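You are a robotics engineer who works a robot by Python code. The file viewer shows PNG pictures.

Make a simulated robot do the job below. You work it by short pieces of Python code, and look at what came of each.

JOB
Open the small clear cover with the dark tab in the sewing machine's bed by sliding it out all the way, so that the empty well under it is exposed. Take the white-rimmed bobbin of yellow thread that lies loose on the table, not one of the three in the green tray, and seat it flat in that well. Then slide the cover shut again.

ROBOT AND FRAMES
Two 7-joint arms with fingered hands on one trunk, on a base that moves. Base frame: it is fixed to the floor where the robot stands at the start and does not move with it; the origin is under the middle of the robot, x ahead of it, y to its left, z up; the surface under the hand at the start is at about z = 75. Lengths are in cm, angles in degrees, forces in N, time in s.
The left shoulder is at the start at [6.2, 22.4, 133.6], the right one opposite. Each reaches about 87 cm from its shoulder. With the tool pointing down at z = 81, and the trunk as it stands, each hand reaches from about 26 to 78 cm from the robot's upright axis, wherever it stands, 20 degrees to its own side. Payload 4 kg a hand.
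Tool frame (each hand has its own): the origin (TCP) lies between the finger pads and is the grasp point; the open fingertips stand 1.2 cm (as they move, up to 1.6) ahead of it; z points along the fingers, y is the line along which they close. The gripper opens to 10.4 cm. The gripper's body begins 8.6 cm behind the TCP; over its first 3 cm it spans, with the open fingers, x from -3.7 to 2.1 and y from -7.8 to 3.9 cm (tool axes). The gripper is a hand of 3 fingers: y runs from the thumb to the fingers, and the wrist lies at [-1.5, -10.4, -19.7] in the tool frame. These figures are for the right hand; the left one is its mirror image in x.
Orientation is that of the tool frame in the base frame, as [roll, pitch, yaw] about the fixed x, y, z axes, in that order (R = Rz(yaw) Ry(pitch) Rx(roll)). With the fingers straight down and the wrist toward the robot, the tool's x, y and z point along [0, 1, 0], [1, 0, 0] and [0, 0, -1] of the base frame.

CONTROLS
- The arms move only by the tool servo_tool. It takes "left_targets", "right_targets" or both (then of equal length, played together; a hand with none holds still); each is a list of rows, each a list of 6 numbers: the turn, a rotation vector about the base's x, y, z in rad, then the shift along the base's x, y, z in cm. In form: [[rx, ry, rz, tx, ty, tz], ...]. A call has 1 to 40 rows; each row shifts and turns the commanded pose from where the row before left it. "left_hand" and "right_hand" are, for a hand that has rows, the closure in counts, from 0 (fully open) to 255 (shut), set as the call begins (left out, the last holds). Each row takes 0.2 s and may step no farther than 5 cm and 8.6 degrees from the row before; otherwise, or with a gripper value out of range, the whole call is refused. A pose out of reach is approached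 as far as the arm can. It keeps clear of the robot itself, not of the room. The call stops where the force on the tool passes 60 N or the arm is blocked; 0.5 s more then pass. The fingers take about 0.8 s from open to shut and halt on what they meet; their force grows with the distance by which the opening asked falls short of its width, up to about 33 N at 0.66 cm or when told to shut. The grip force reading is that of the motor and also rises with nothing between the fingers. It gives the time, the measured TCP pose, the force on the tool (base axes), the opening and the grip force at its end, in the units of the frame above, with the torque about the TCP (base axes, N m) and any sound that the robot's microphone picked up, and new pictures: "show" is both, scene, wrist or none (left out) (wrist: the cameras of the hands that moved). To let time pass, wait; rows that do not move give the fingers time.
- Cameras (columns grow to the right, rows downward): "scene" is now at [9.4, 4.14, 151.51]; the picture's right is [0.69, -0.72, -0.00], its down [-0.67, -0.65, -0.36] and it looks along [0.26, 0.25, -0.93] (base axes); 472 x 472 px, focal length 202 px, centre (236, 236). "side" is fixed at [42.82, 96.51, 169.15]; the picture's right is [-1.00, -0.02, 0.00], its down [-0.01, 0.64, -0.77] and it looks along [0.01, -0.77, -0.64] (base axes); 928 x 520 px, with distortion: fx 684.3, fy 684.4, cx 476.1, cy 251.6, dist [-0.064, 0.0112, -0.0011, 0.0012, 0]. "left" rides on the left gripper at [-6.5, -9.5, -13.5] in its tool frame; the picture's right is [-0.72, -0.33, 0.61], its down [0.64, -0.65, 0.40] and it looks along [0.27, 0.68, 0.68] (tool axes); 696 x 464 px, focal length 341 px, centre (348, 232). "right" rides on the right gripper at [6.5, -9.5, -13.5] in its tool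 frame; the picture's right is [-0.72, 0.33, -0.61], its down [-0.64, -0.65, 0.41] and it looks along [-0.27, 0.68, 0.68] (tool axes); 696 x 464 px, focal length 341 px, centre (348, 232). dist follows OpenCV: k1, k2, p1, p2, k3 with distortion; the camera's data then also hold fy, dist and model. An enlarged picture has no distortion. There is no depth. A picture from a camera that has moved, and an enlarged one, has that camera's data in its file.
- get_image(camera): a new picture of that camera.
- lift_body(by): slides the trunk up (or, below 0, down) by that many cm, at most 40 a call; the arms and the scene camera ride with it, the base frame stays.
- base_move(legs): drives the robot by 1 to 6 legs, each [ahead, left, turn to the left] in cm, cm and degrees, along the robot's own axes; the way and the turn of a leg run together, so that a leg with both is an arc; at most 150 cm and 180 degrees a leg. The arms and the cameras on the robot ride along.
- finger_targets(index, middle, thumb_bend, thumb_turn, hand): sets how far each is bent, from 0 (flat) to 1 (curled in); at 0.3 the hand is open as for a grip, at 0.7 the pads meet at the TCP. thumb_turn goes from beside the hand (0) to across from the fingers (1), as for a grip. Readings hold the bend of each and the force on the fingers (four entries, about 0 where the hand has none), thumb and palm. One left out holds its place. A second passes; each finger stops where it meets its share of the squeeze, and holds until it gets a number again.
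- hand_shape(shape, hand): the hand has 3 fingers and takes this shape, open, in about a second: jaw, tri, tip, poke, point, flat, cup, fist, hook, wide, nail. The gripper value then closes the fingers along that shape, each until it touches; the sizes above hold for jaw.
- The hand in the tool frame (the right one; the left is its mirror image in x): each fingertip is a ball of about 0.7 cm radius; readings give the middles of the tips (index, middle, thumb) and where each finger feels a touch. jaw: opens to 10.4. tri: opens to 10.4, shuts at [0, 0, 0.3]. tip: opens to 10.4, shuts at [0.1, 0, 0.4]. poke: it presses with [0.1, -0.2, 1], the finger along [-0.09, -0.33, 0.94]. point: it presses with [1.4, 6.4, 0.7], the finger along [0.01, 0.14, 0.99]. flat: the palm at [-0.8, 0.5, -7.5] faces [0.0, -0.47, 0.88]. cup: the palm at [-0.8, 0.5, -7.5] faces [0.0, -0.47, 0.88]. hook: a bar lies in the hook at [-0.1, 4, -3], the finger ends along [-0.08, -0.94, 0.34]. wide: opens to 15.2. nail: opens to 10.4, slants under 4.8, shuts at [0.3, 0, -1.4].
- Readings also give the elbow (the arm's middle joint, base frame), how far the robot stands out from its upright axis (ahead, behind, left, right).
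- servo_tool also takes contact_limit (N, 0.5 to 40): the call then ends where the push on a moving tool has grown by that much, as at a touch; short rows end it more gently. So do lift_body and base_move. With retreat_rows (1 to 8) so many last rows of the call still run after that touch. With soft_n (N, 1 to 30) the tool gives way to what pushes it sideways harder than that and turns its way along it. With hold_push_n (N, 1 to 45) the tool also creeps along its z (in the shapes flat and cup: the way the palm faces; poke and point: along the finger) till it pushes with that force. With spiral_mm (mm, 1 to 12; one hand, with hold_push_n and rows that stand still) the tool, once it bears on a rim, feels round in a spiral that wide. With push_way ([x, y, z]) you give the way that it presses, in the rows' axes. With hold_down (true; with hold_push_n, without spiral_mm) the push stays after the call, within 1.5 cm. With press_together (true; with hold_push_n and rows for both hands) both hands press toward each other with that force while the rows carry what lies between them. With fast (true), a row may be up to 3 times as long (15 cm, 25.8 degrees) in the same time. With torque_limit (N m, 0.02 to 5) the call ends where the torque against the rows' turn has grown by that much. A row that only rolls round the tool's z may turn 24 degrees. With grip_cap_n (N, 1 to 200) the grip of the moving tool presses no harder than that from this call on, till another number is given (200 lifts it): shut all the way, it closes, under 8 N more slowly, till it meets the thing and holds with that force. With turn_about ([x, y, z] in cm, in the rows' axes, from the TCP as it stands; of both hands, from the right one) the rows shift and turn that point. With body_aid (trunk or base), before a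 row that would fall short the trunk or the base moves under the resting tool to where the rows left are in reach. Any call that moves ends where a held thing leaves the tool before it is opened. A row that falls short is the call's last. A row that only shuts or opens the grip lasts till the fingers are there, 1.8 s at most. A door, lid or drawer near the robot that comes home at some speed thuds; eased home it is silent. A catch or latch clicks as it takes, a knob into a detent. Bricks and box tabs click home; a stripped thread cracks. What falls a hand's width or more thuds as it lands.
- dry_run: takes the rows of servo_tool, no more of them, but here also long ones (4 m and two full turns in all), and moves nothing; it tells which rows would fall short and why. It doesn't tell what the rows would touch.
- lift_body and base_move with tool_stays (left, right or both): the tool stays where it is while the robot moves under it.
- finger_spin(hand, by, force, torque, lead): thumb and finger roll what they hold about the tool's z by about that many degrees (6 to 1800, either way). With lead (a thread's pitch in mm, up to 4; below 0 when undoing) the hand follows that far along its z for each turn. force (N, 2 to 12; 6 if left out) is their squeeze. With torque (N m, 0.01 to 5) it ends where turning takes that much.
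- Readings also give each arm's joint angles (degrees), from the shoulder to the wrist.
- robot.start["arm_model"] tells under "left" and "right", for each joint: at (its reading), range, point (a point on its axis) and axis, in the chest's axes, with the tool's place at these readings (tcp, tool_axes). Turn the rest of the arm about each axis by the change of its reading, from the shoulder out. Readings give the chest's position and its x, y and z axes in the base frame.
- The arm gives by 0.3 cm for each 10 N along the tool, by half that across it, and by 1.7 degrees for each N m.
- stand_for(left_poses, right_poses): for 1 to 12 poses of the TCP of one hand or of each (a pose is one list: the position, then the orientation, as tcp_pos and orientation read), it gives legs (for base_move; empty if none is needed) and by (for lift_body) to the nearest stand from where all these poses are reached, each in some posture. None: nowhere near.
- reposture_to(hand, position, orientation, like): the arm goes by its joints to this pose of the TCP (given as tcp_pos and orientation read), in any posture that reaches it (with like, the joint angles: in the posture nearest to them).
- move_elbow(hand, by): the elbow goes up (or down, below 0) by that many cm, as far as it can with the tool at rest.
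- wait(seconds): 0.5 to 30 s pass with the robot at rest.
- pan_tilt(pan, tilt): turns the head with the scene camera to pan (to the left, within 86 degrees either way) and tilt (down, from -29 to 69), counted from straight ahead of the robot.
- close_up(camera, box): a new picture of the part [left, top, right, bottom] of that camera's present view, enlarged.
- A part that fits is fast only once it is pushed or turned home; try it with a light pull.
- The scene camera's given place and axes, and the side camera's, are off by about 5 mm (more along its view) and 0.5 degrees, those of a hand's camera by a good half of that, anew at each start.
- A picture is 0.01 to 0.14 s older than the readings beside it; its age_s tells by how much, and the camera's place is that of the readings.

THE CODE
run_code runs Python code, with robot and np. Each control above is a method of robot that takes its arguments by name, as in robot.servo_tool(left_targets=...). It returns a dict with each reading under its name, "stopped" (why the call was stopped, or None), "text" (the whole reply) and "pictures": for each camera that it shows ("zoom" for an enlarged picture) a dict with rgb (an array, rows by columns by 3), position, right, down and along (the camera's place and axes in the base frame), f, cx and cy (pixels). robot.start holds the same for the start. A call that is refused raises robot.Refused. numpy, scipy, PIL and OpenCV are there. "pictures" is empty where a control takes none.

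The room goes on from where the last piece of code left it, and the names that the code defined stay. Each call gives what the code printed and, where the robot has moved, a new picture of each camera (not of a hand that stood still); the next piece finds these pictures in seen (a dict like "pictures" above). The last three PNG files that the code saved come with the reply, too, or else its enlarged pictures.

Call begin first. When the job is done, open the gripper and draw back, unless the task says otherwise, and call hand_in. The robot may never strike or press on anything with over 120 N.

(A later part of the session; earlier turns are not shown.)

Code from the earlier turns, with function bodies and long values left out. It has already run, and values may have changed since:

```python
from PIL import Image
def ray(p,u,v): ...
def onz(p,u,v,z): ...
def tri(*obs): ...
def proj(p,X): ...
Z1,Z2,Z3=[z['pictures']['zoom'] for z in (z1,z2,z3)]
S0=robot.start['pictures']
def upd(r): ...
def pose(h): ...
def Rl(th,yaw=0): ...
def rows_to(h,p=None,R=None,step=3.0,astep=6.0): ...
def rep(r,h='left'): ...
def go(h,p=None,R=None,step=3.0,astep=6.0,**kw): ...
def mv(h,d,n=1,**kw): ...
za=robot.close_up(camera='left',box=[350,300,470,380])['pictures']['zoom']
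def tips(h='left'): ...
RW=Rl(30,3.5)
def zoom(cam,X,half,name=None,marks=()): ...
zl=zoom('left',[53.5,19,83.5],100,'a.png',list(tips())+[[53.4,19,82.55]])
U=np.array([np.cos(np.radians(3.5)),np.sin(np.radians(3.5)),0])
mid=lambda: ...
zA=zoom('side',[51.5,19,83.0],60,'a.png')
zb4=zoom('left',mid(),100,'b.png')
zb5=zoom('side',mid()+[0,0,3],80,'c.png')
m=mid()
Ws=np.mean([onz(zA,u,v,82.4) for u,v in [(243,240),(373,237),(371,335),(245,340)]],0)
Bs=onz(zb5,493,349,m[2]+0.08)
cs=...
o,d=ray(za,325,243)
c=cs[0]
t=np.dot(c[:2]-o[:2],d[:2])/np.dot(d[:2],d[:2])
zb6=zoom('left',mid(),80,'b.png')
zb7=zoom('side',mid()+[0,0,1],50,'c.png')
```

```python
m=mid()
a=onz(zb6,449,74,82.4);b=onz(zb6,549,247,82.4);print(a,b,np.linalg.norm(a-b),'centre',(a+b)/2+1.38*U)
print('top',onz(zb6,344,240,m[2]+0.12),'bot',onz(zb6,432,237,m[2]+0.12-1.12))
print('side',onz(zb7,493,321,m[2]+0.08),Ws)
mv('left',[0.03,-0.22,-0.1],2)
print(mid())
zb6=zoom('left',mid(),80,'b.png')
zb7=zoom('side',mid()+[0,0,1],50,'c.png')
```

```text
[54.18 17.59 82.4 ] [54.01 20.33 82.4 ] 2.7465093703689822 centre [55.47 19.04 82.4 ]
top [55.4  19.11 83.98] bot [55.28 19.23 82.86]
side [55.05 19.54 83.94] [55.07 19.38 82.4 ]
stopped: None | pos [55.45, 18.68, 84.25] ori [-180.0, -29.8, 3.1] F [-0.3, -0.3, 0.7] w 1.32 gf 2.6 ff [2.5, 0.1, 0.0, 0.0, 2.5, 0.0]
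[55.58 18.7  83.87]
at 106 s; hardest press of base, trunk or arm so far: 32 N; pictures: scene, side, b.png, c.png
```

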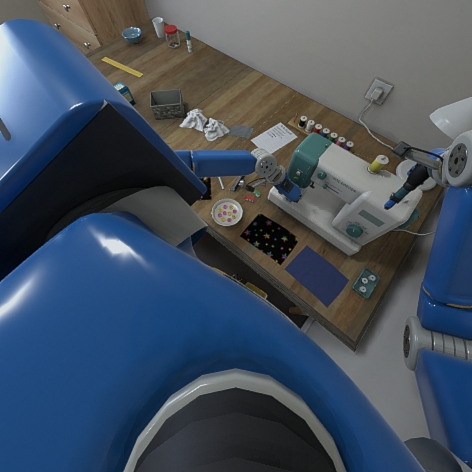

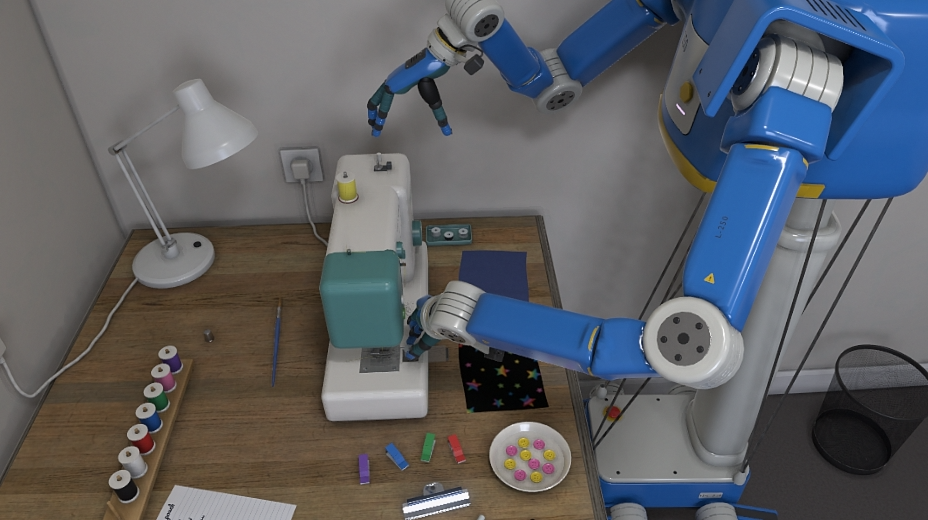

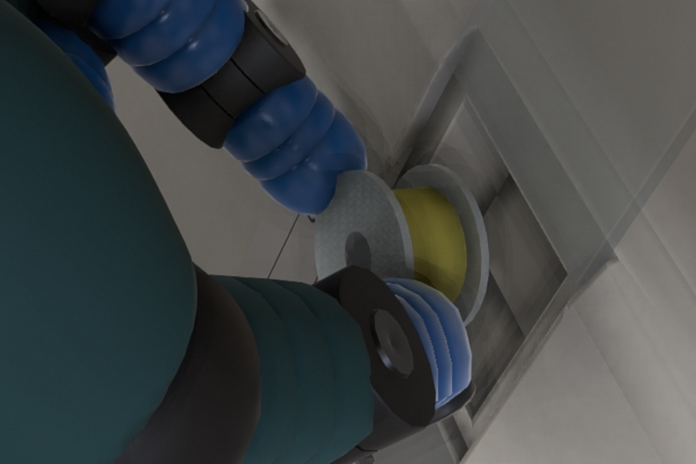

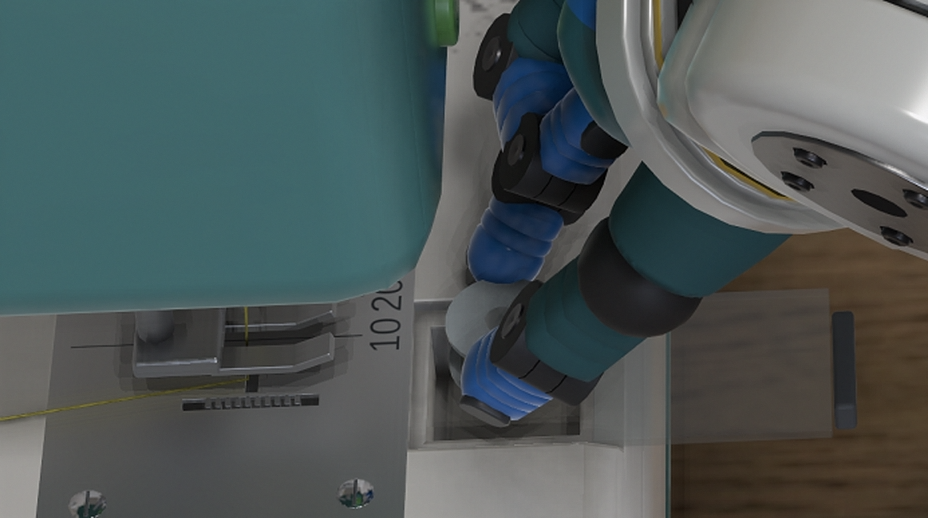

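```python
r=mv('left',[0,0.05,-1.0],12,contact_limit=2)
print(tips(),mid())
zb6=zoom('left',mid(),80,'b.png')
zb7=zoom('side',mid()+[0,0,1],50,'c.png')
```

```text
stopped: stopped in row 9 (left hand): the force on the tool changed by as much as was asked; the commanded pose now lies on the row's line, as far along as the tool got | pos [55.56, 18.67, 83.74] ori [179.9, -29.8, 3.1] F [0.5, -0.3, 0.1] w 1.33 gf 3.4 ff [3.1, 0.0, 0.0, 0.1, 2.8, 0.0]
[[55.68 17.33 83.31]
 [53.69 18.86 88.93]
 [55.58 20.13 83.47]] [55.63 18.73 83.39]
at 108 s; hardest press of base, trunk or arm so far: 32 N; pictures: scene, left, side, b.png, c.png
```

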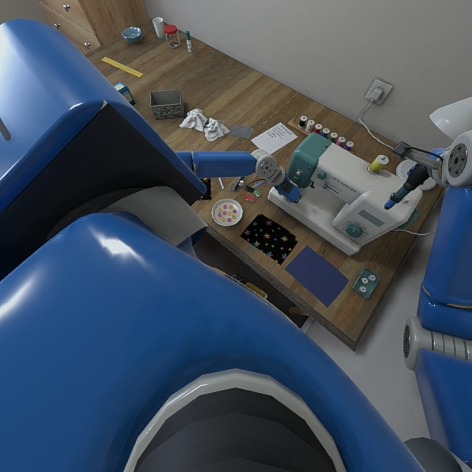

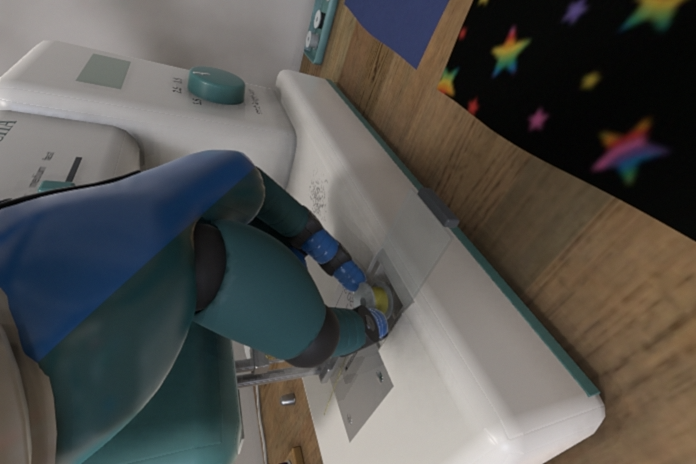

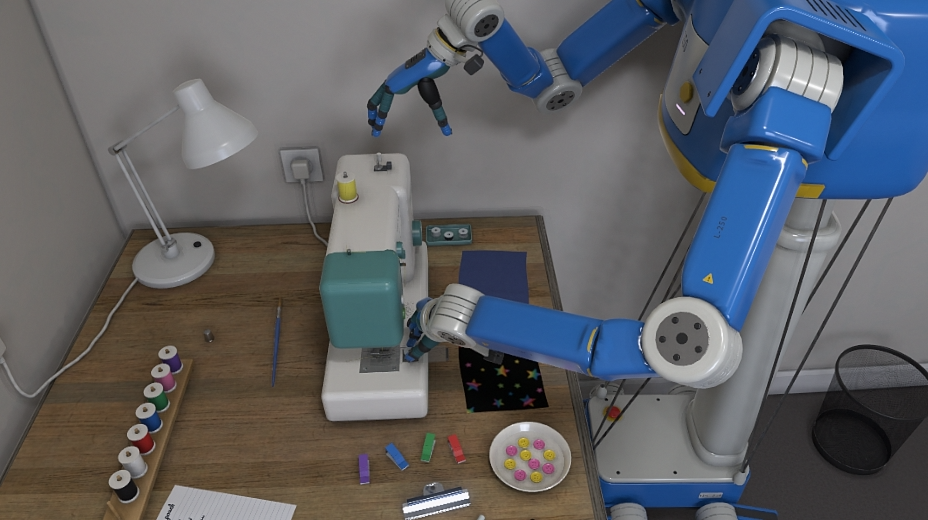

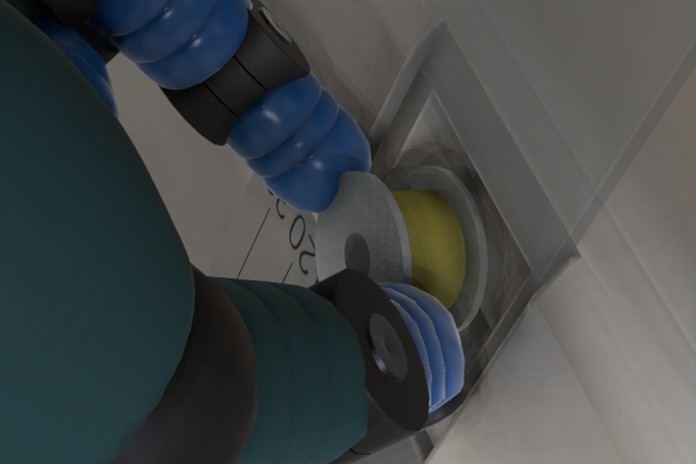

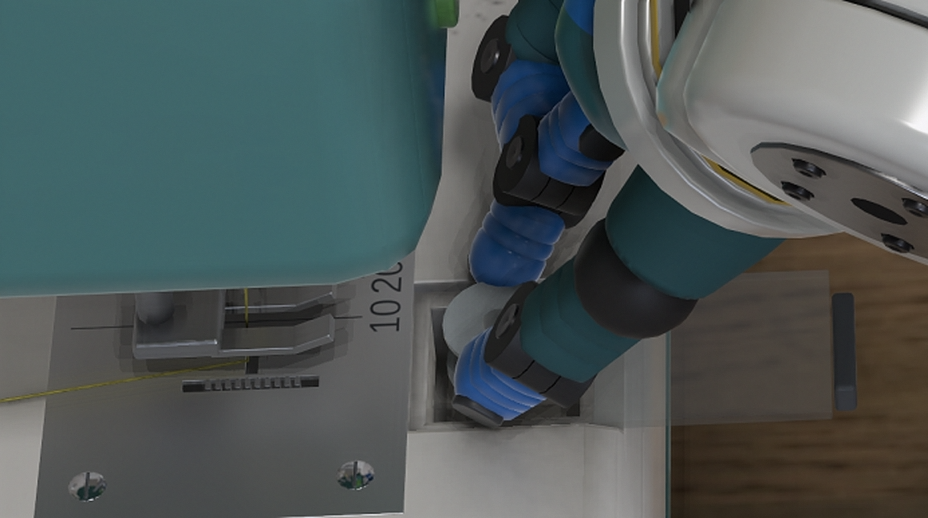

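```python
r=upd(robot.servo_tool(left_targets=[[0]*6]*6,left_hand=188));rep(r)
print(tips(),mid()); print([l for l in r['text'].split('\n') if 'sound' in l or 'heard' in l])
zb6=zoom('left',mid(),80,'b.png')
zb7=zoom('side',mid()+[0,0,1],50,'c.png')
```

```text
stopped: None | pos [55.42, 18.62, 83.8] ori [179.9, -29.8, 3.1] F [0.4, 0.9, 1.5] w 2.47 gf 0.0 ff [0.5, 0.0, 0.0, 0.1, 0.7, 0.0]
[[55.7  16.64 83.46]
 [53.69 18.97 88.48]
 [55.49 20.7  83.51]] [55.59 18.67 83.49]
[]
at 110 s; hardest press of base, trunk or arm so far: 32 N; pictures: scene, left, side, b.png, c.png
```

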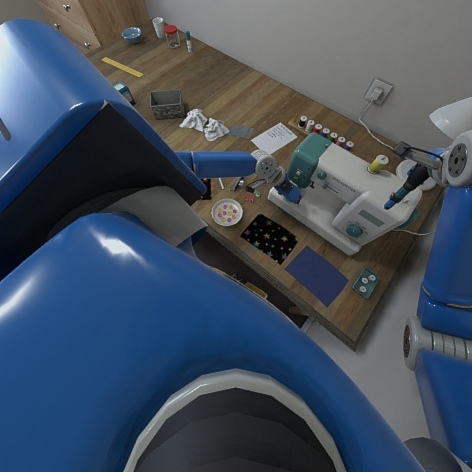

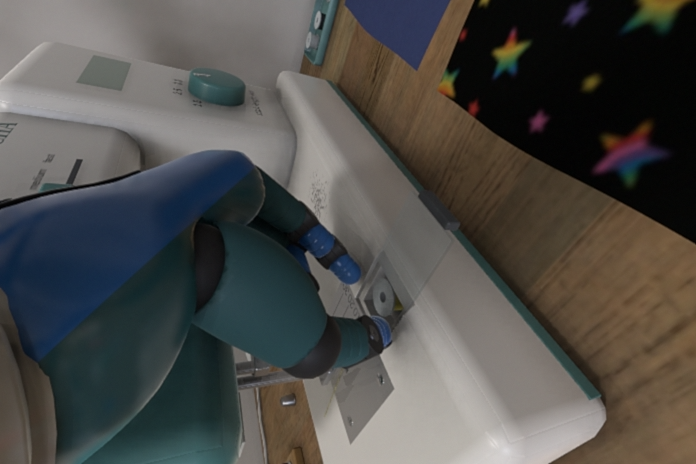

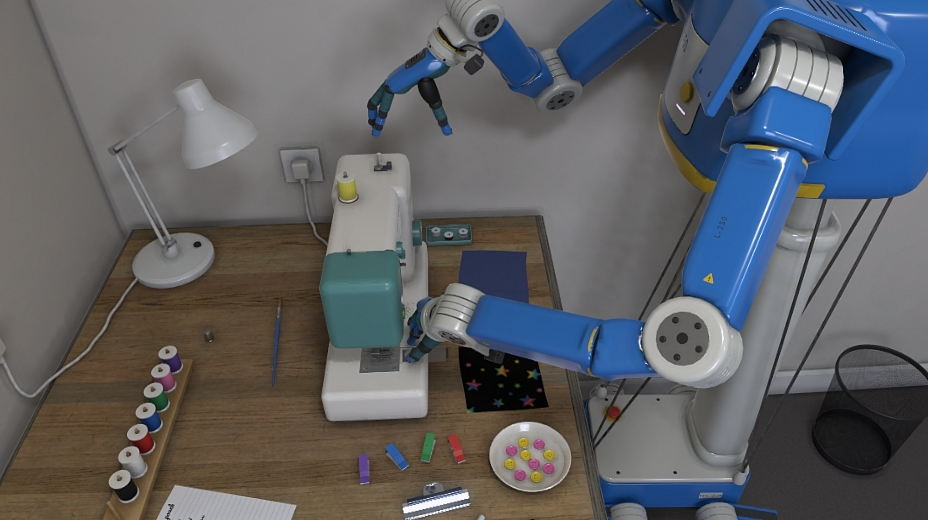

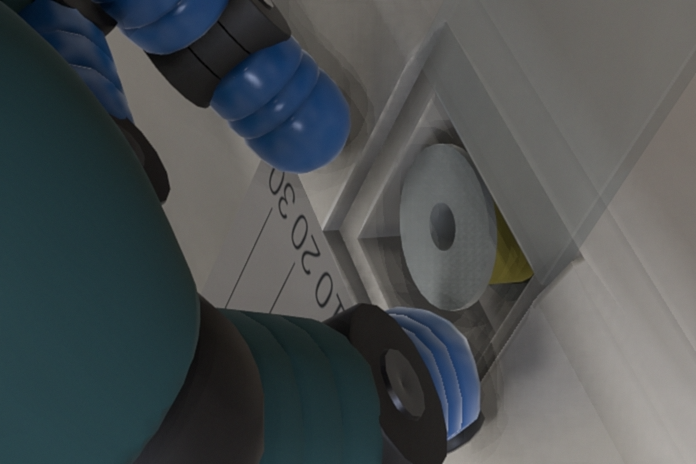

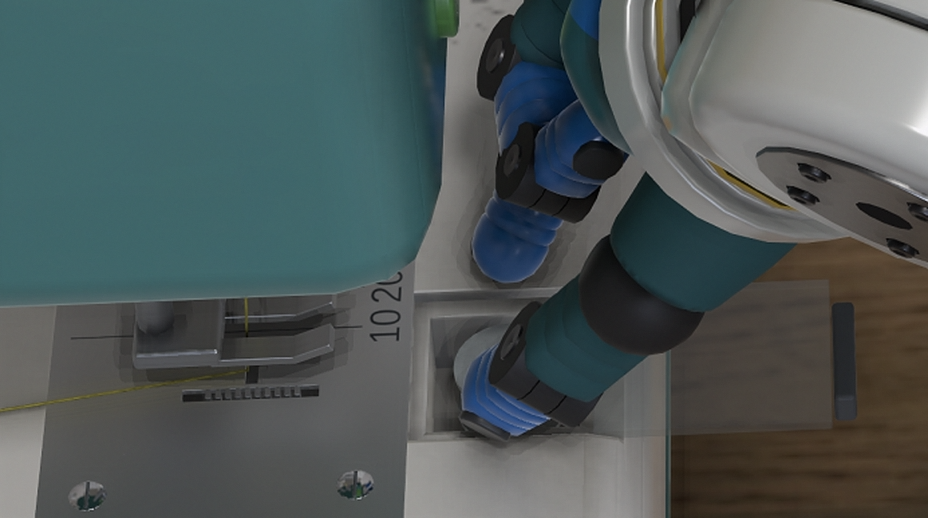

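```python
mv('left',[-0.5,0,0.9],3)
mv('left',[-4,0,1.8],5)
go('left',[45.0,19.0,88],RW,step=1.5)
zc1=zoom('left',[55.5,19,82.3],60,'b.png')
zc2=zoom('side',[55.1,19.3,82.3],30,'c.png')
```

```text
stopped: None | pos [54.82, 18.82, 84.59] ori [-180.0, -29.8, 3.1] F [0.5, 0.8, 0.4] w 2.83 gf 0.0 ff [0.0, 0.0, 0.1, 0.1, 0.0, 0.0]
stopped: None | pos [50.86, 18.85, 86.47] ori [-180.0, -29.8, 3.1] F [-0.7, 0.2, -0.5] w 2.83 gf 0.2 ff [0.1, 0.1, 0.1, 0.1, 0.1, 0.0]
stopped: None | pos [45.03, 18.94, 88.23] ori [-179.8, -30.2, 3.6] F [-0.6, -0.3, 1.4] w 2.83 gf 0.1 ff [0.1, 0.1, 0.0, 0.1, 0.0, 0.0]
at 114 s; hardest press of base, trunk or arm so far: 32 N; pictures: scene, left, side, b.png, c.png
```

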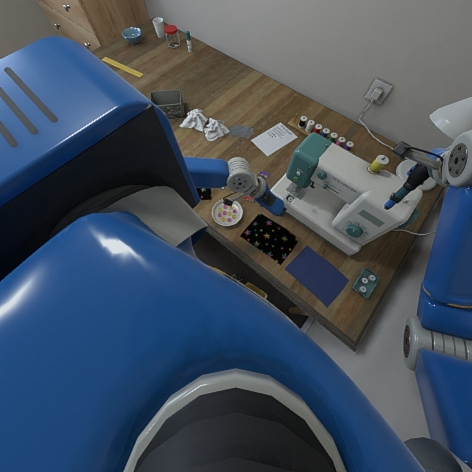

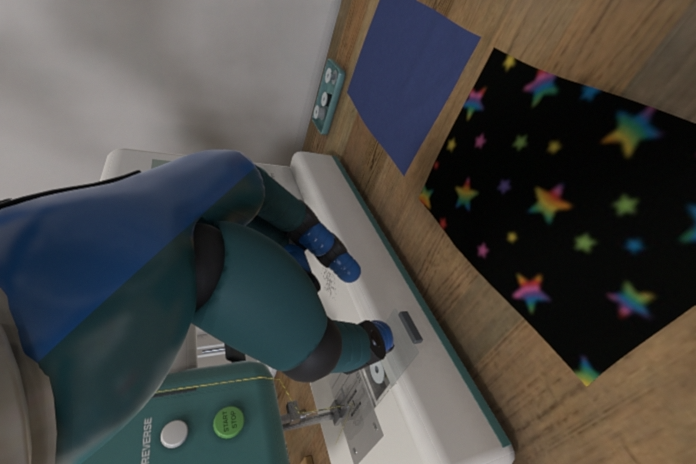

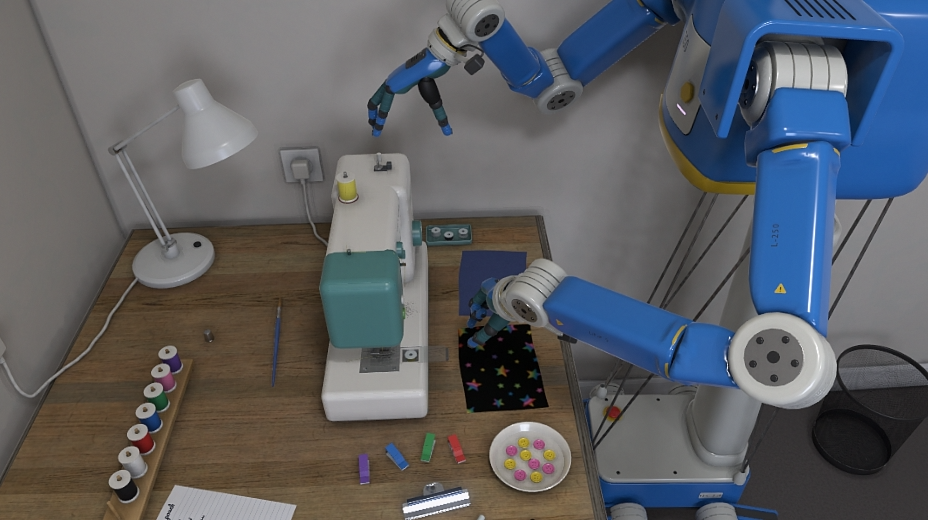

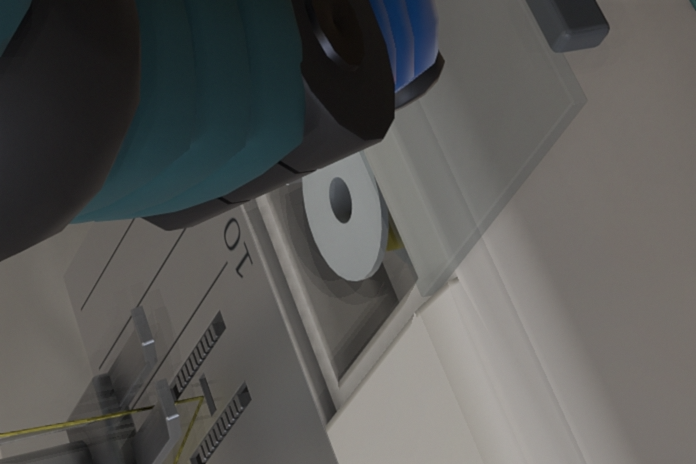

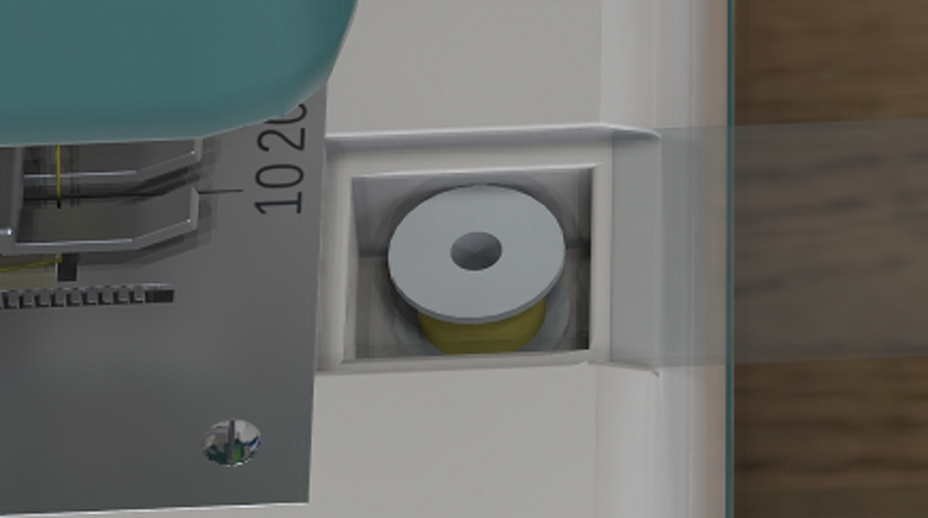

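```python
print('bobbin top',tri((zc1,340,199),(zb6,442,226),(zc2,476,251)))
r=upd(robot.hand_shape(shape='poke',hand='left'))
r=upd(robot.wait(seconds=1));print(r['left_fingertips'])
mv('left',np.array([46.8,18.4,82.45])-tips()[0],8,contact_limit=4)
mv('left',np.array([47.8,18.45,82.4])-tips()[0],3,contact_limit=3)
print(tips())
zd1=zoom('left',[49,18.5,82.3],80,'b.png',[tips()[0]])
zd2=zoom('side',[51.5,19,83.0],60,'c.png')
```

```text
bobbin top (array([55.13, 18.87, 82.4 ]), [0.24, 0.09, 0.26])
[[-0.22, 0.04, 0.27], [0.92, -0.47, -4.65], [-0.63, -0.29, -4.08]]
stopped: None | pos [46.74, 18.52, 82.62] ori [-179.8, -30.2, 3.5] F [-0.1, 0.8, 0.3] w 0.0 gf 0.0 ff [0.0, 0.0, 0.1, 0.0, 0.0, 0.0]
stopped: None | pos [47.8, 18.46, 82.66] ori [-179.8, -30.2, 3.5] F [-0.3, 0.1, -0.4] w 0.0 gf 0.0 ff [0.0, 0.1, 0.1, 0.0, 0.1, 0.0]
[[47.75 18.42 82.32]
 [46.23 18.82 87.14]
 [45.19 18.58 85.87]]
at 121 s; hardest press of base, trunk or arm so far: 32 N; pictures: scene, left, side, b.png, c.png
```

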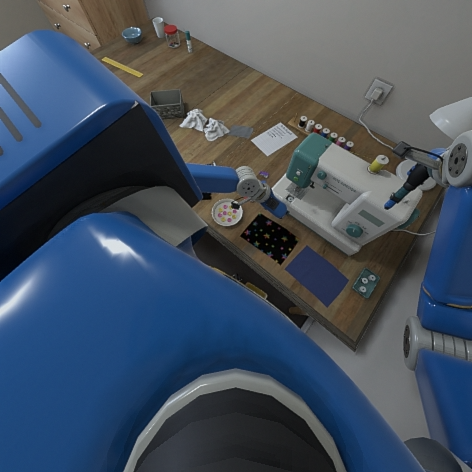

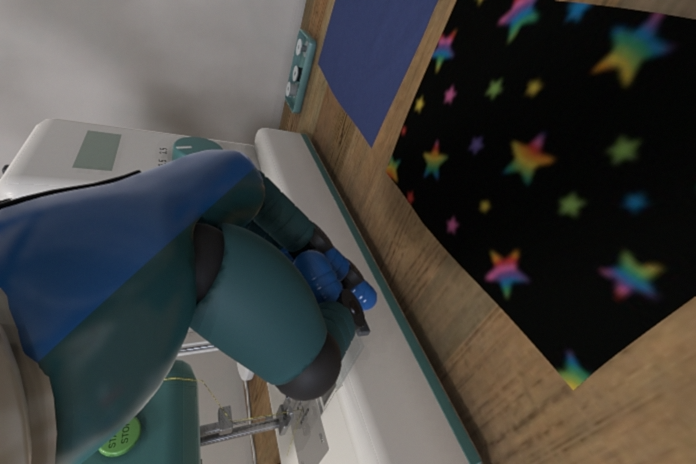

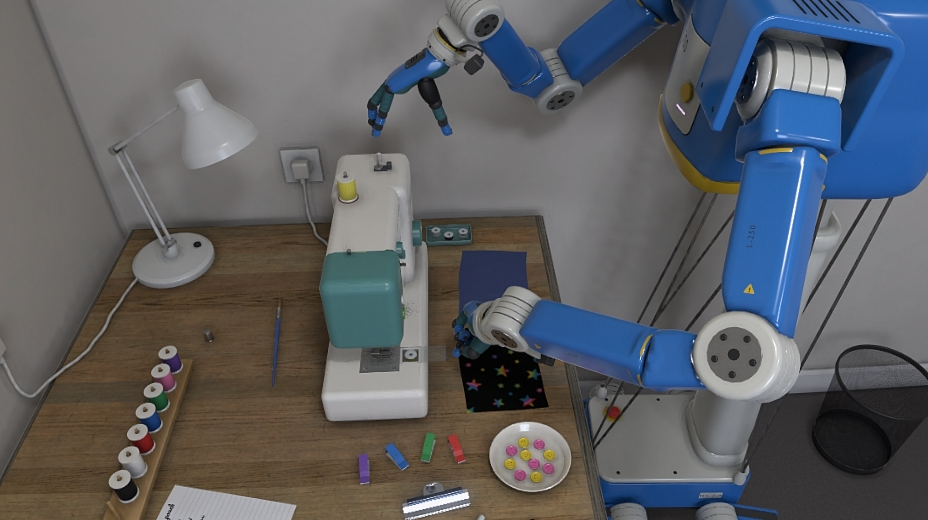

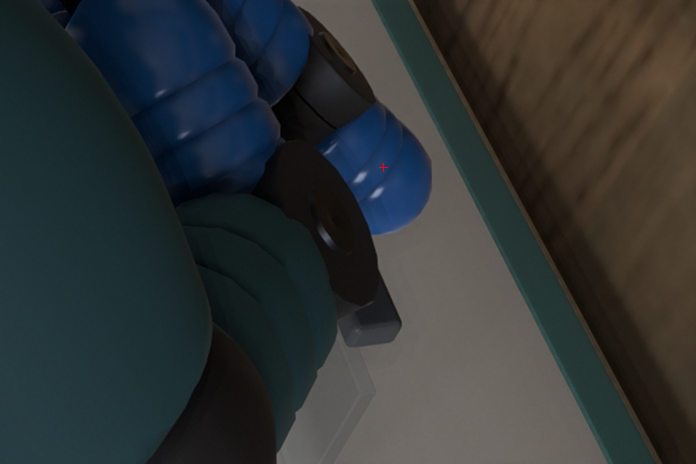

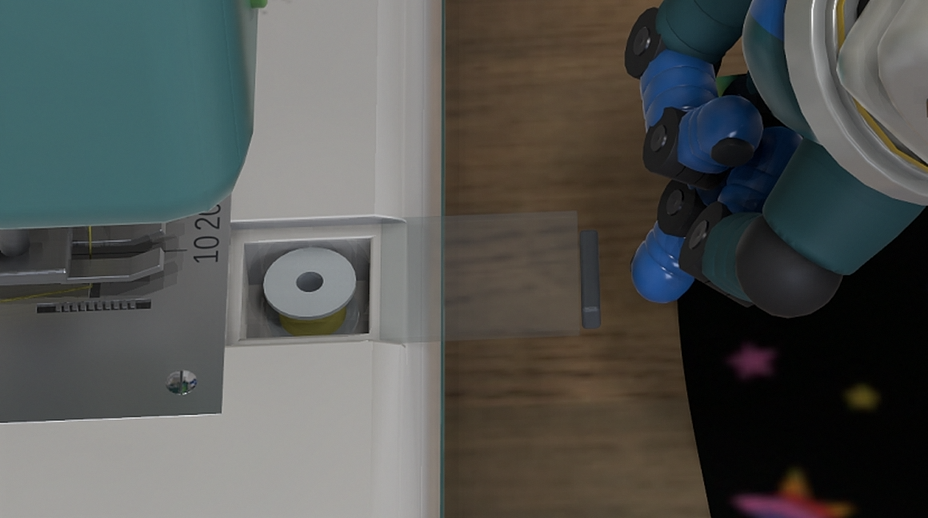

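```python
r=mv('left',2.4*U+[0,0.1,0],16,contact_limit=4)
print(tips()[0])
zd2=zoom('side',[51.5,19,83.0],60,'c.png')
zd1=zoom('left',[52,18.8,82.3],80,'b.png')
```

```text
stopped: None | pos [50.47, 18.66, 82.64] ori [-179.8, -30.2, 3.5] F [0.0, 0.7, -0.1] w 0.0 gf 0.0 ff [0.0, 0.1, 0.0, 0.0, 0.0, 0.1]
[50.49 18.64 82.28]
at 124 s; hardest press of base, trunk or arm so far: 32 N; pictures: scene, left, side, c.png, b.png
```

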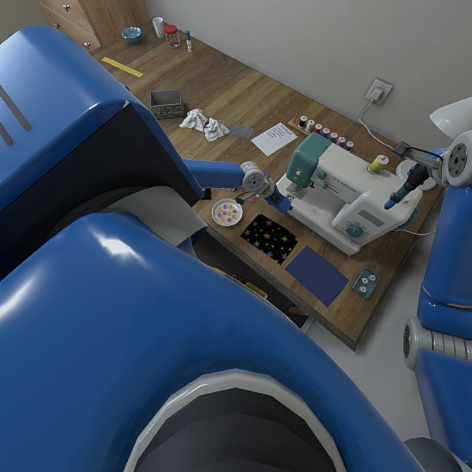

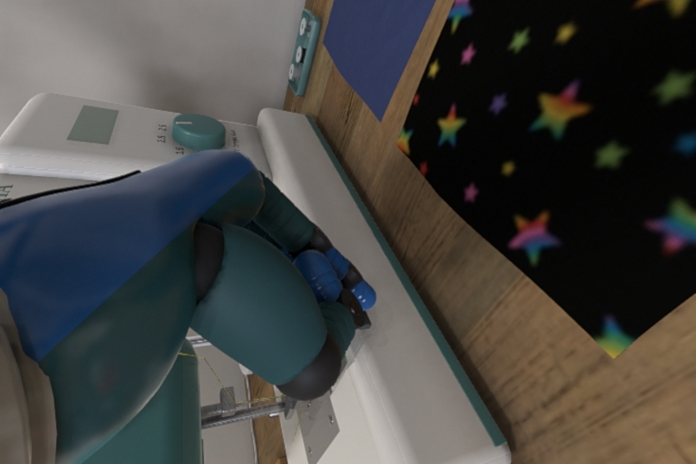

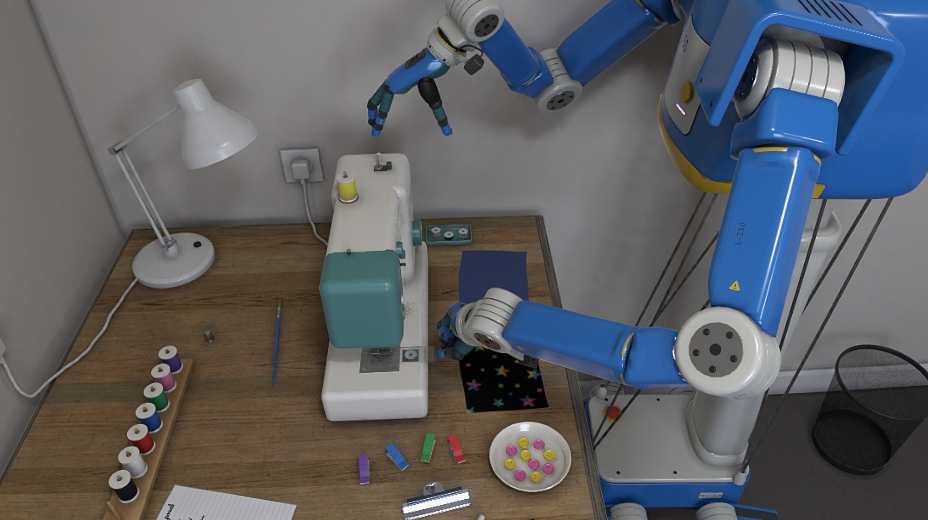

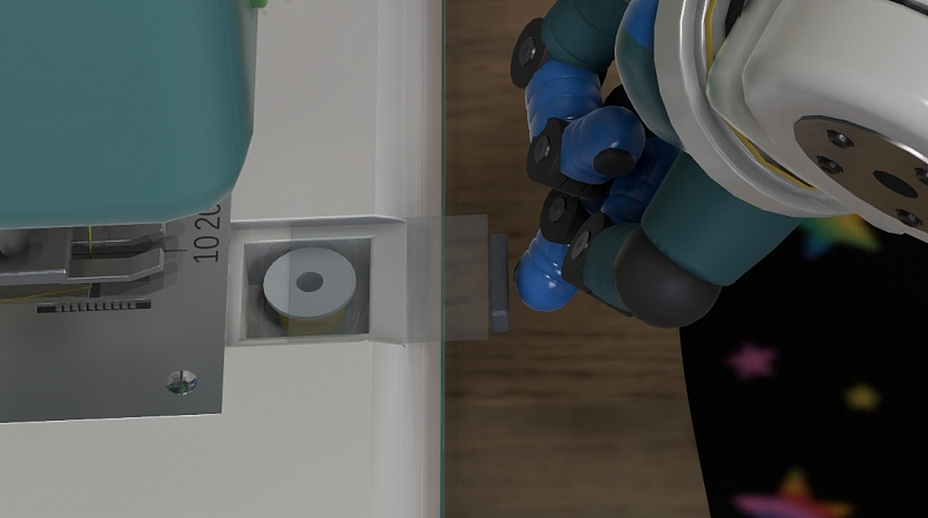

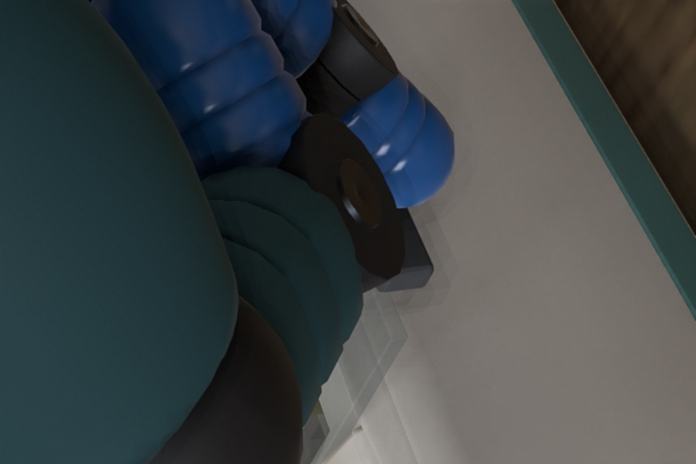

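```python
r=mv('left',2.0*U,20,contact_limit=3.5)
print(tips()[0]);print([l for l in r['text'].split('\n') if 'sound' in l or 'heard' in l or 'click' in l])
zd2=zoom('side',[51.5,19,83.0],60,'c.png')
```

```text
stopped: stopped in row 17 (left hand): the force on the tool changed by as much as was asked; the commanded pose now lies on the row's line, as far along as the tool got | pos [51.68, 18.86, 82.67] ori [-179.8, -30.1, 3.5] F [-2.1, 0.2, -0.4] w 0.0 gf 0.1 ff [1.9, 0.1, 0.1, 0.0, 0.0, 0.0]
[51.67 18.99 82.3 ]
['heard: thud']
at 128 s; hardest press of base, trunk or arm so far: 32 N; pictures: scene, left, side, c.png
```

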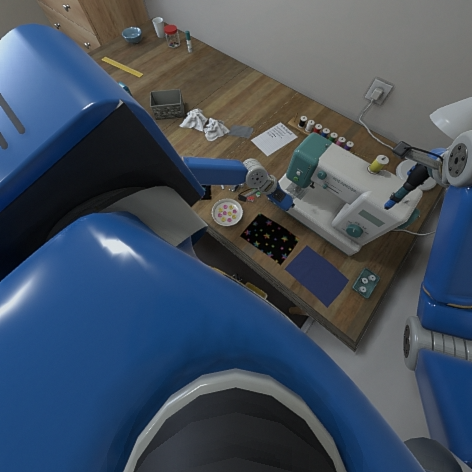

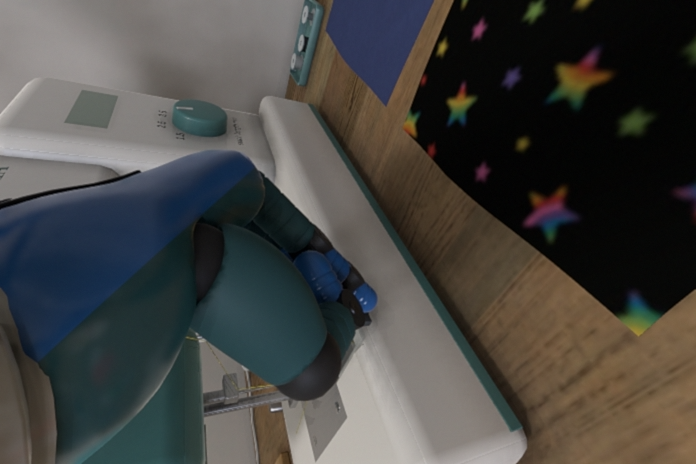

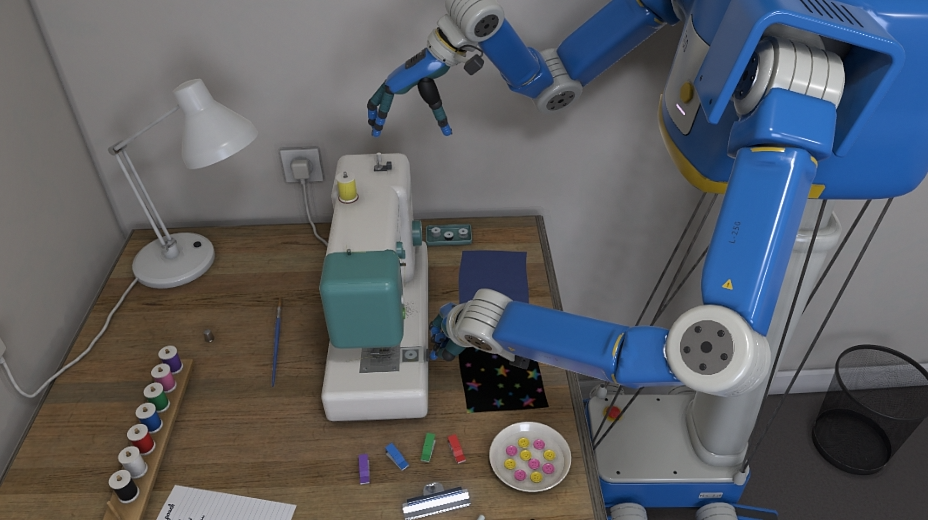

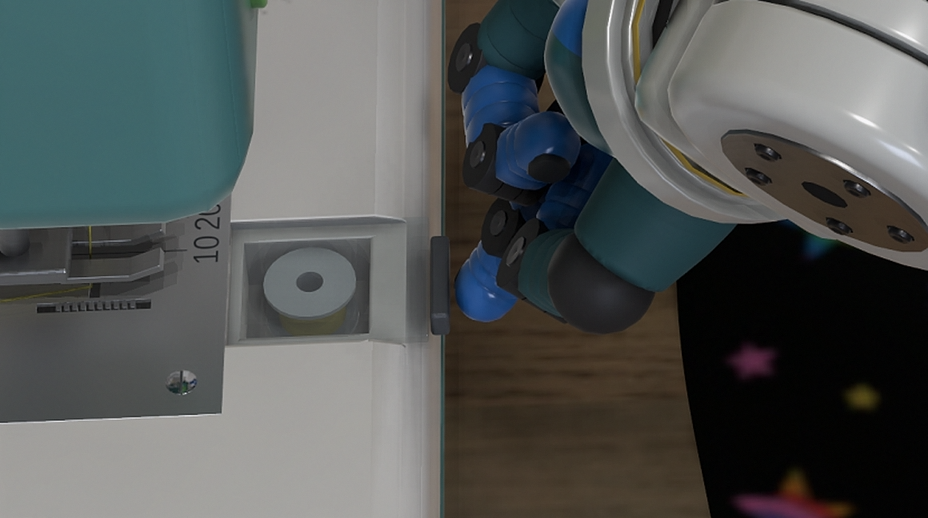

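```python
mv('left',-3*U,6)
go('left',[43,22,94],RW,step=1.5)
r=upd(robot.hand_shape(shape='jaw',hand='left'))
r=upd(robot.servo_tool(left_targets=[[0]*6]*4,left_hand=0,grip_cap_n=200));rep(r)
r=upd(robot.wait(seconds=2))
print([l for l in r['text'].split('\n') if 'heard' in l or 'hardest' in l or 'lean' in l])
ze=robot.close_up(camera='side',box=[340,320,460,400])['pictures']['zoom']
Image.fromarray(np.vstack([Z1['rgb'][130:360],ze['rgb'][130:360]])).save('a.png')
zf=zoom('left',[55,19,82.4],60,'b.png')
s=robot.get_image(camera='side')['pictures']['side']['rgb']
Image.fromarray(np.hstack([S0['side']['rgb'][:,100:620],s[:,100:620]])).save('c.png')
```

```text
stopped: None | pos [48.71, 18.64, 82.62] ori [-179.8, -30.2, 3.5] F [0.1, 0.3, -0.1] w 0.0 gf 0.0 ff [0.0, 0.0, 0.0, 0.0, 0.0, 0.0]
stopped: None | pos [42.97, 21.96, 94.01] ori [179.9, -29.8, 3.7] F [0.9, -0.1, -0.4] w 0.0 gf 0.2 ff [0.0, 0.0, 0.0, 0.0, 0.0, 0.1]
stopped: None | pos [43.11, 21.91, 94.07] ori [179.9, -29.8, 3.7] F [0.1, -1.4, 0.8] w 10.32 gf 0.0 ff [0.1, 0.0, 0.0, 0.0, 0.0, 0.0]
['hardest press of base, trunk or arm so far: 32 N']
at 136 s; hardest press of base, trunk or arm so far: 32 N; pictures: scene, left, side, a.png, b.png, c.png
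```

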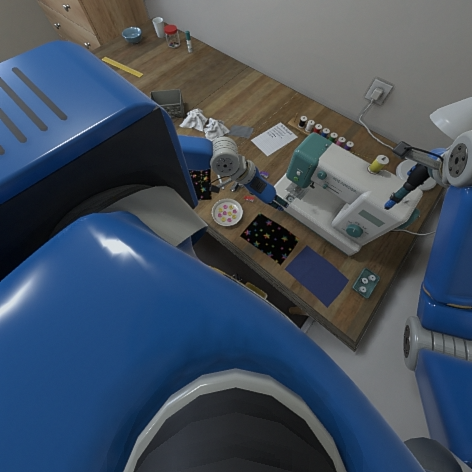

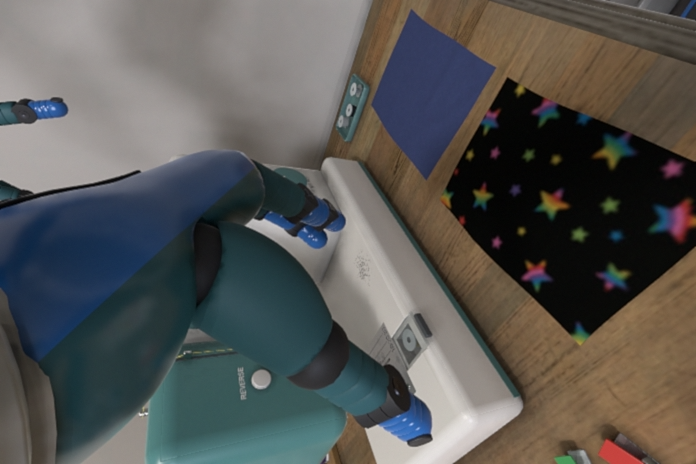

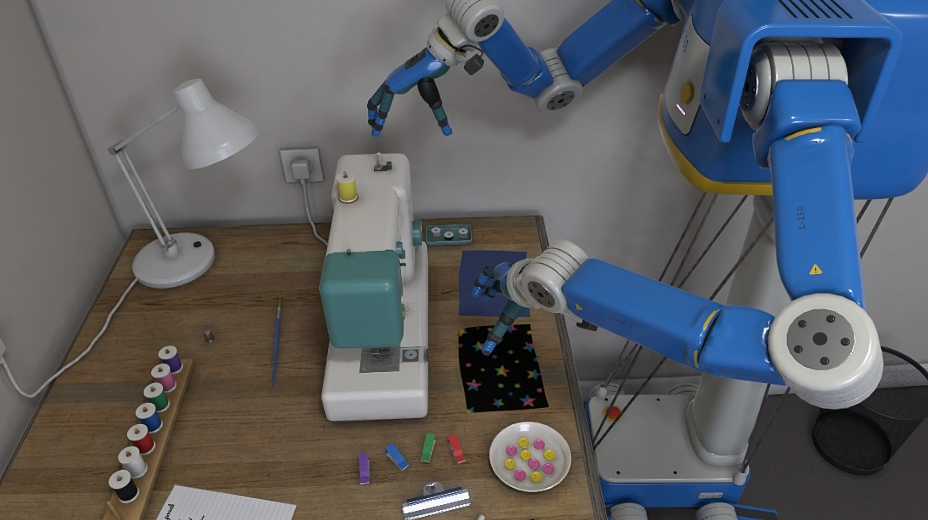

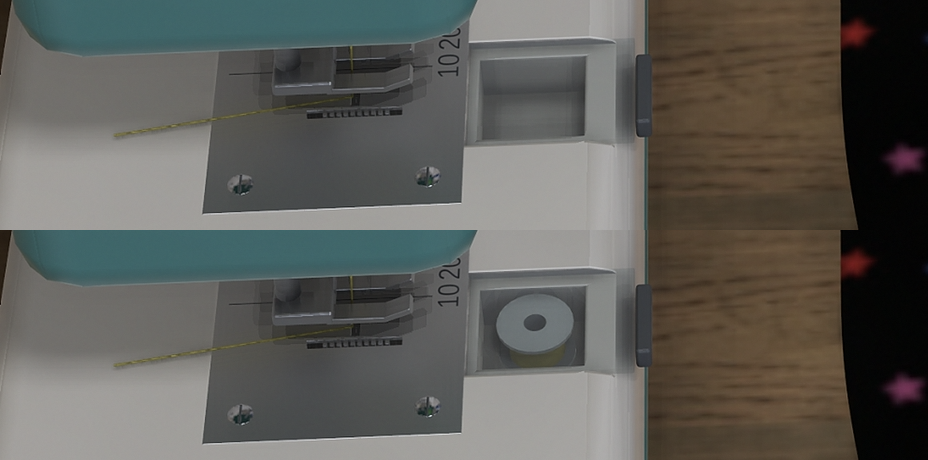

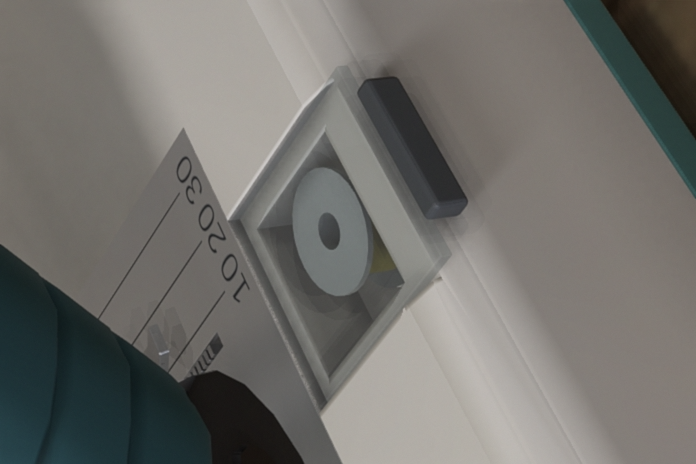

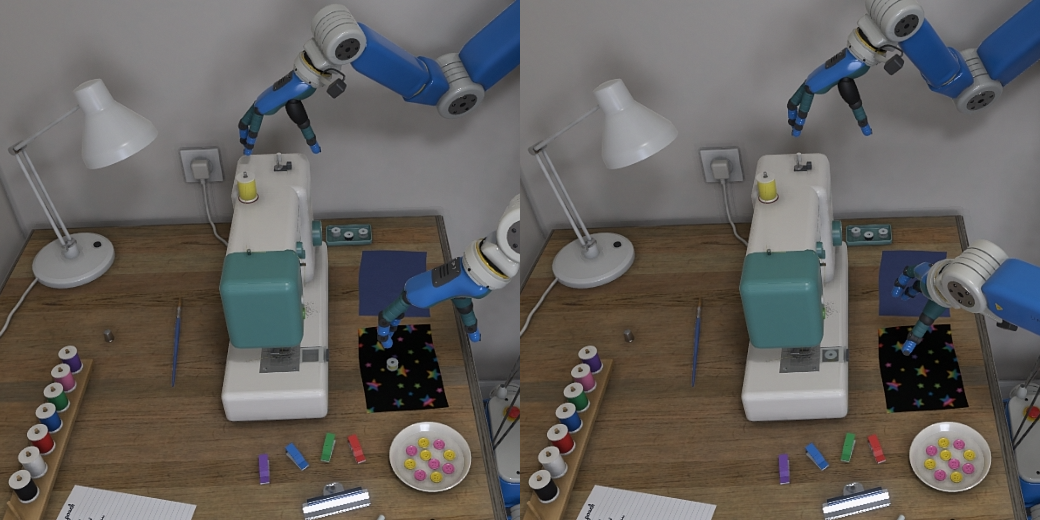

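Request:
hand_in()

```text
Handed in.
```

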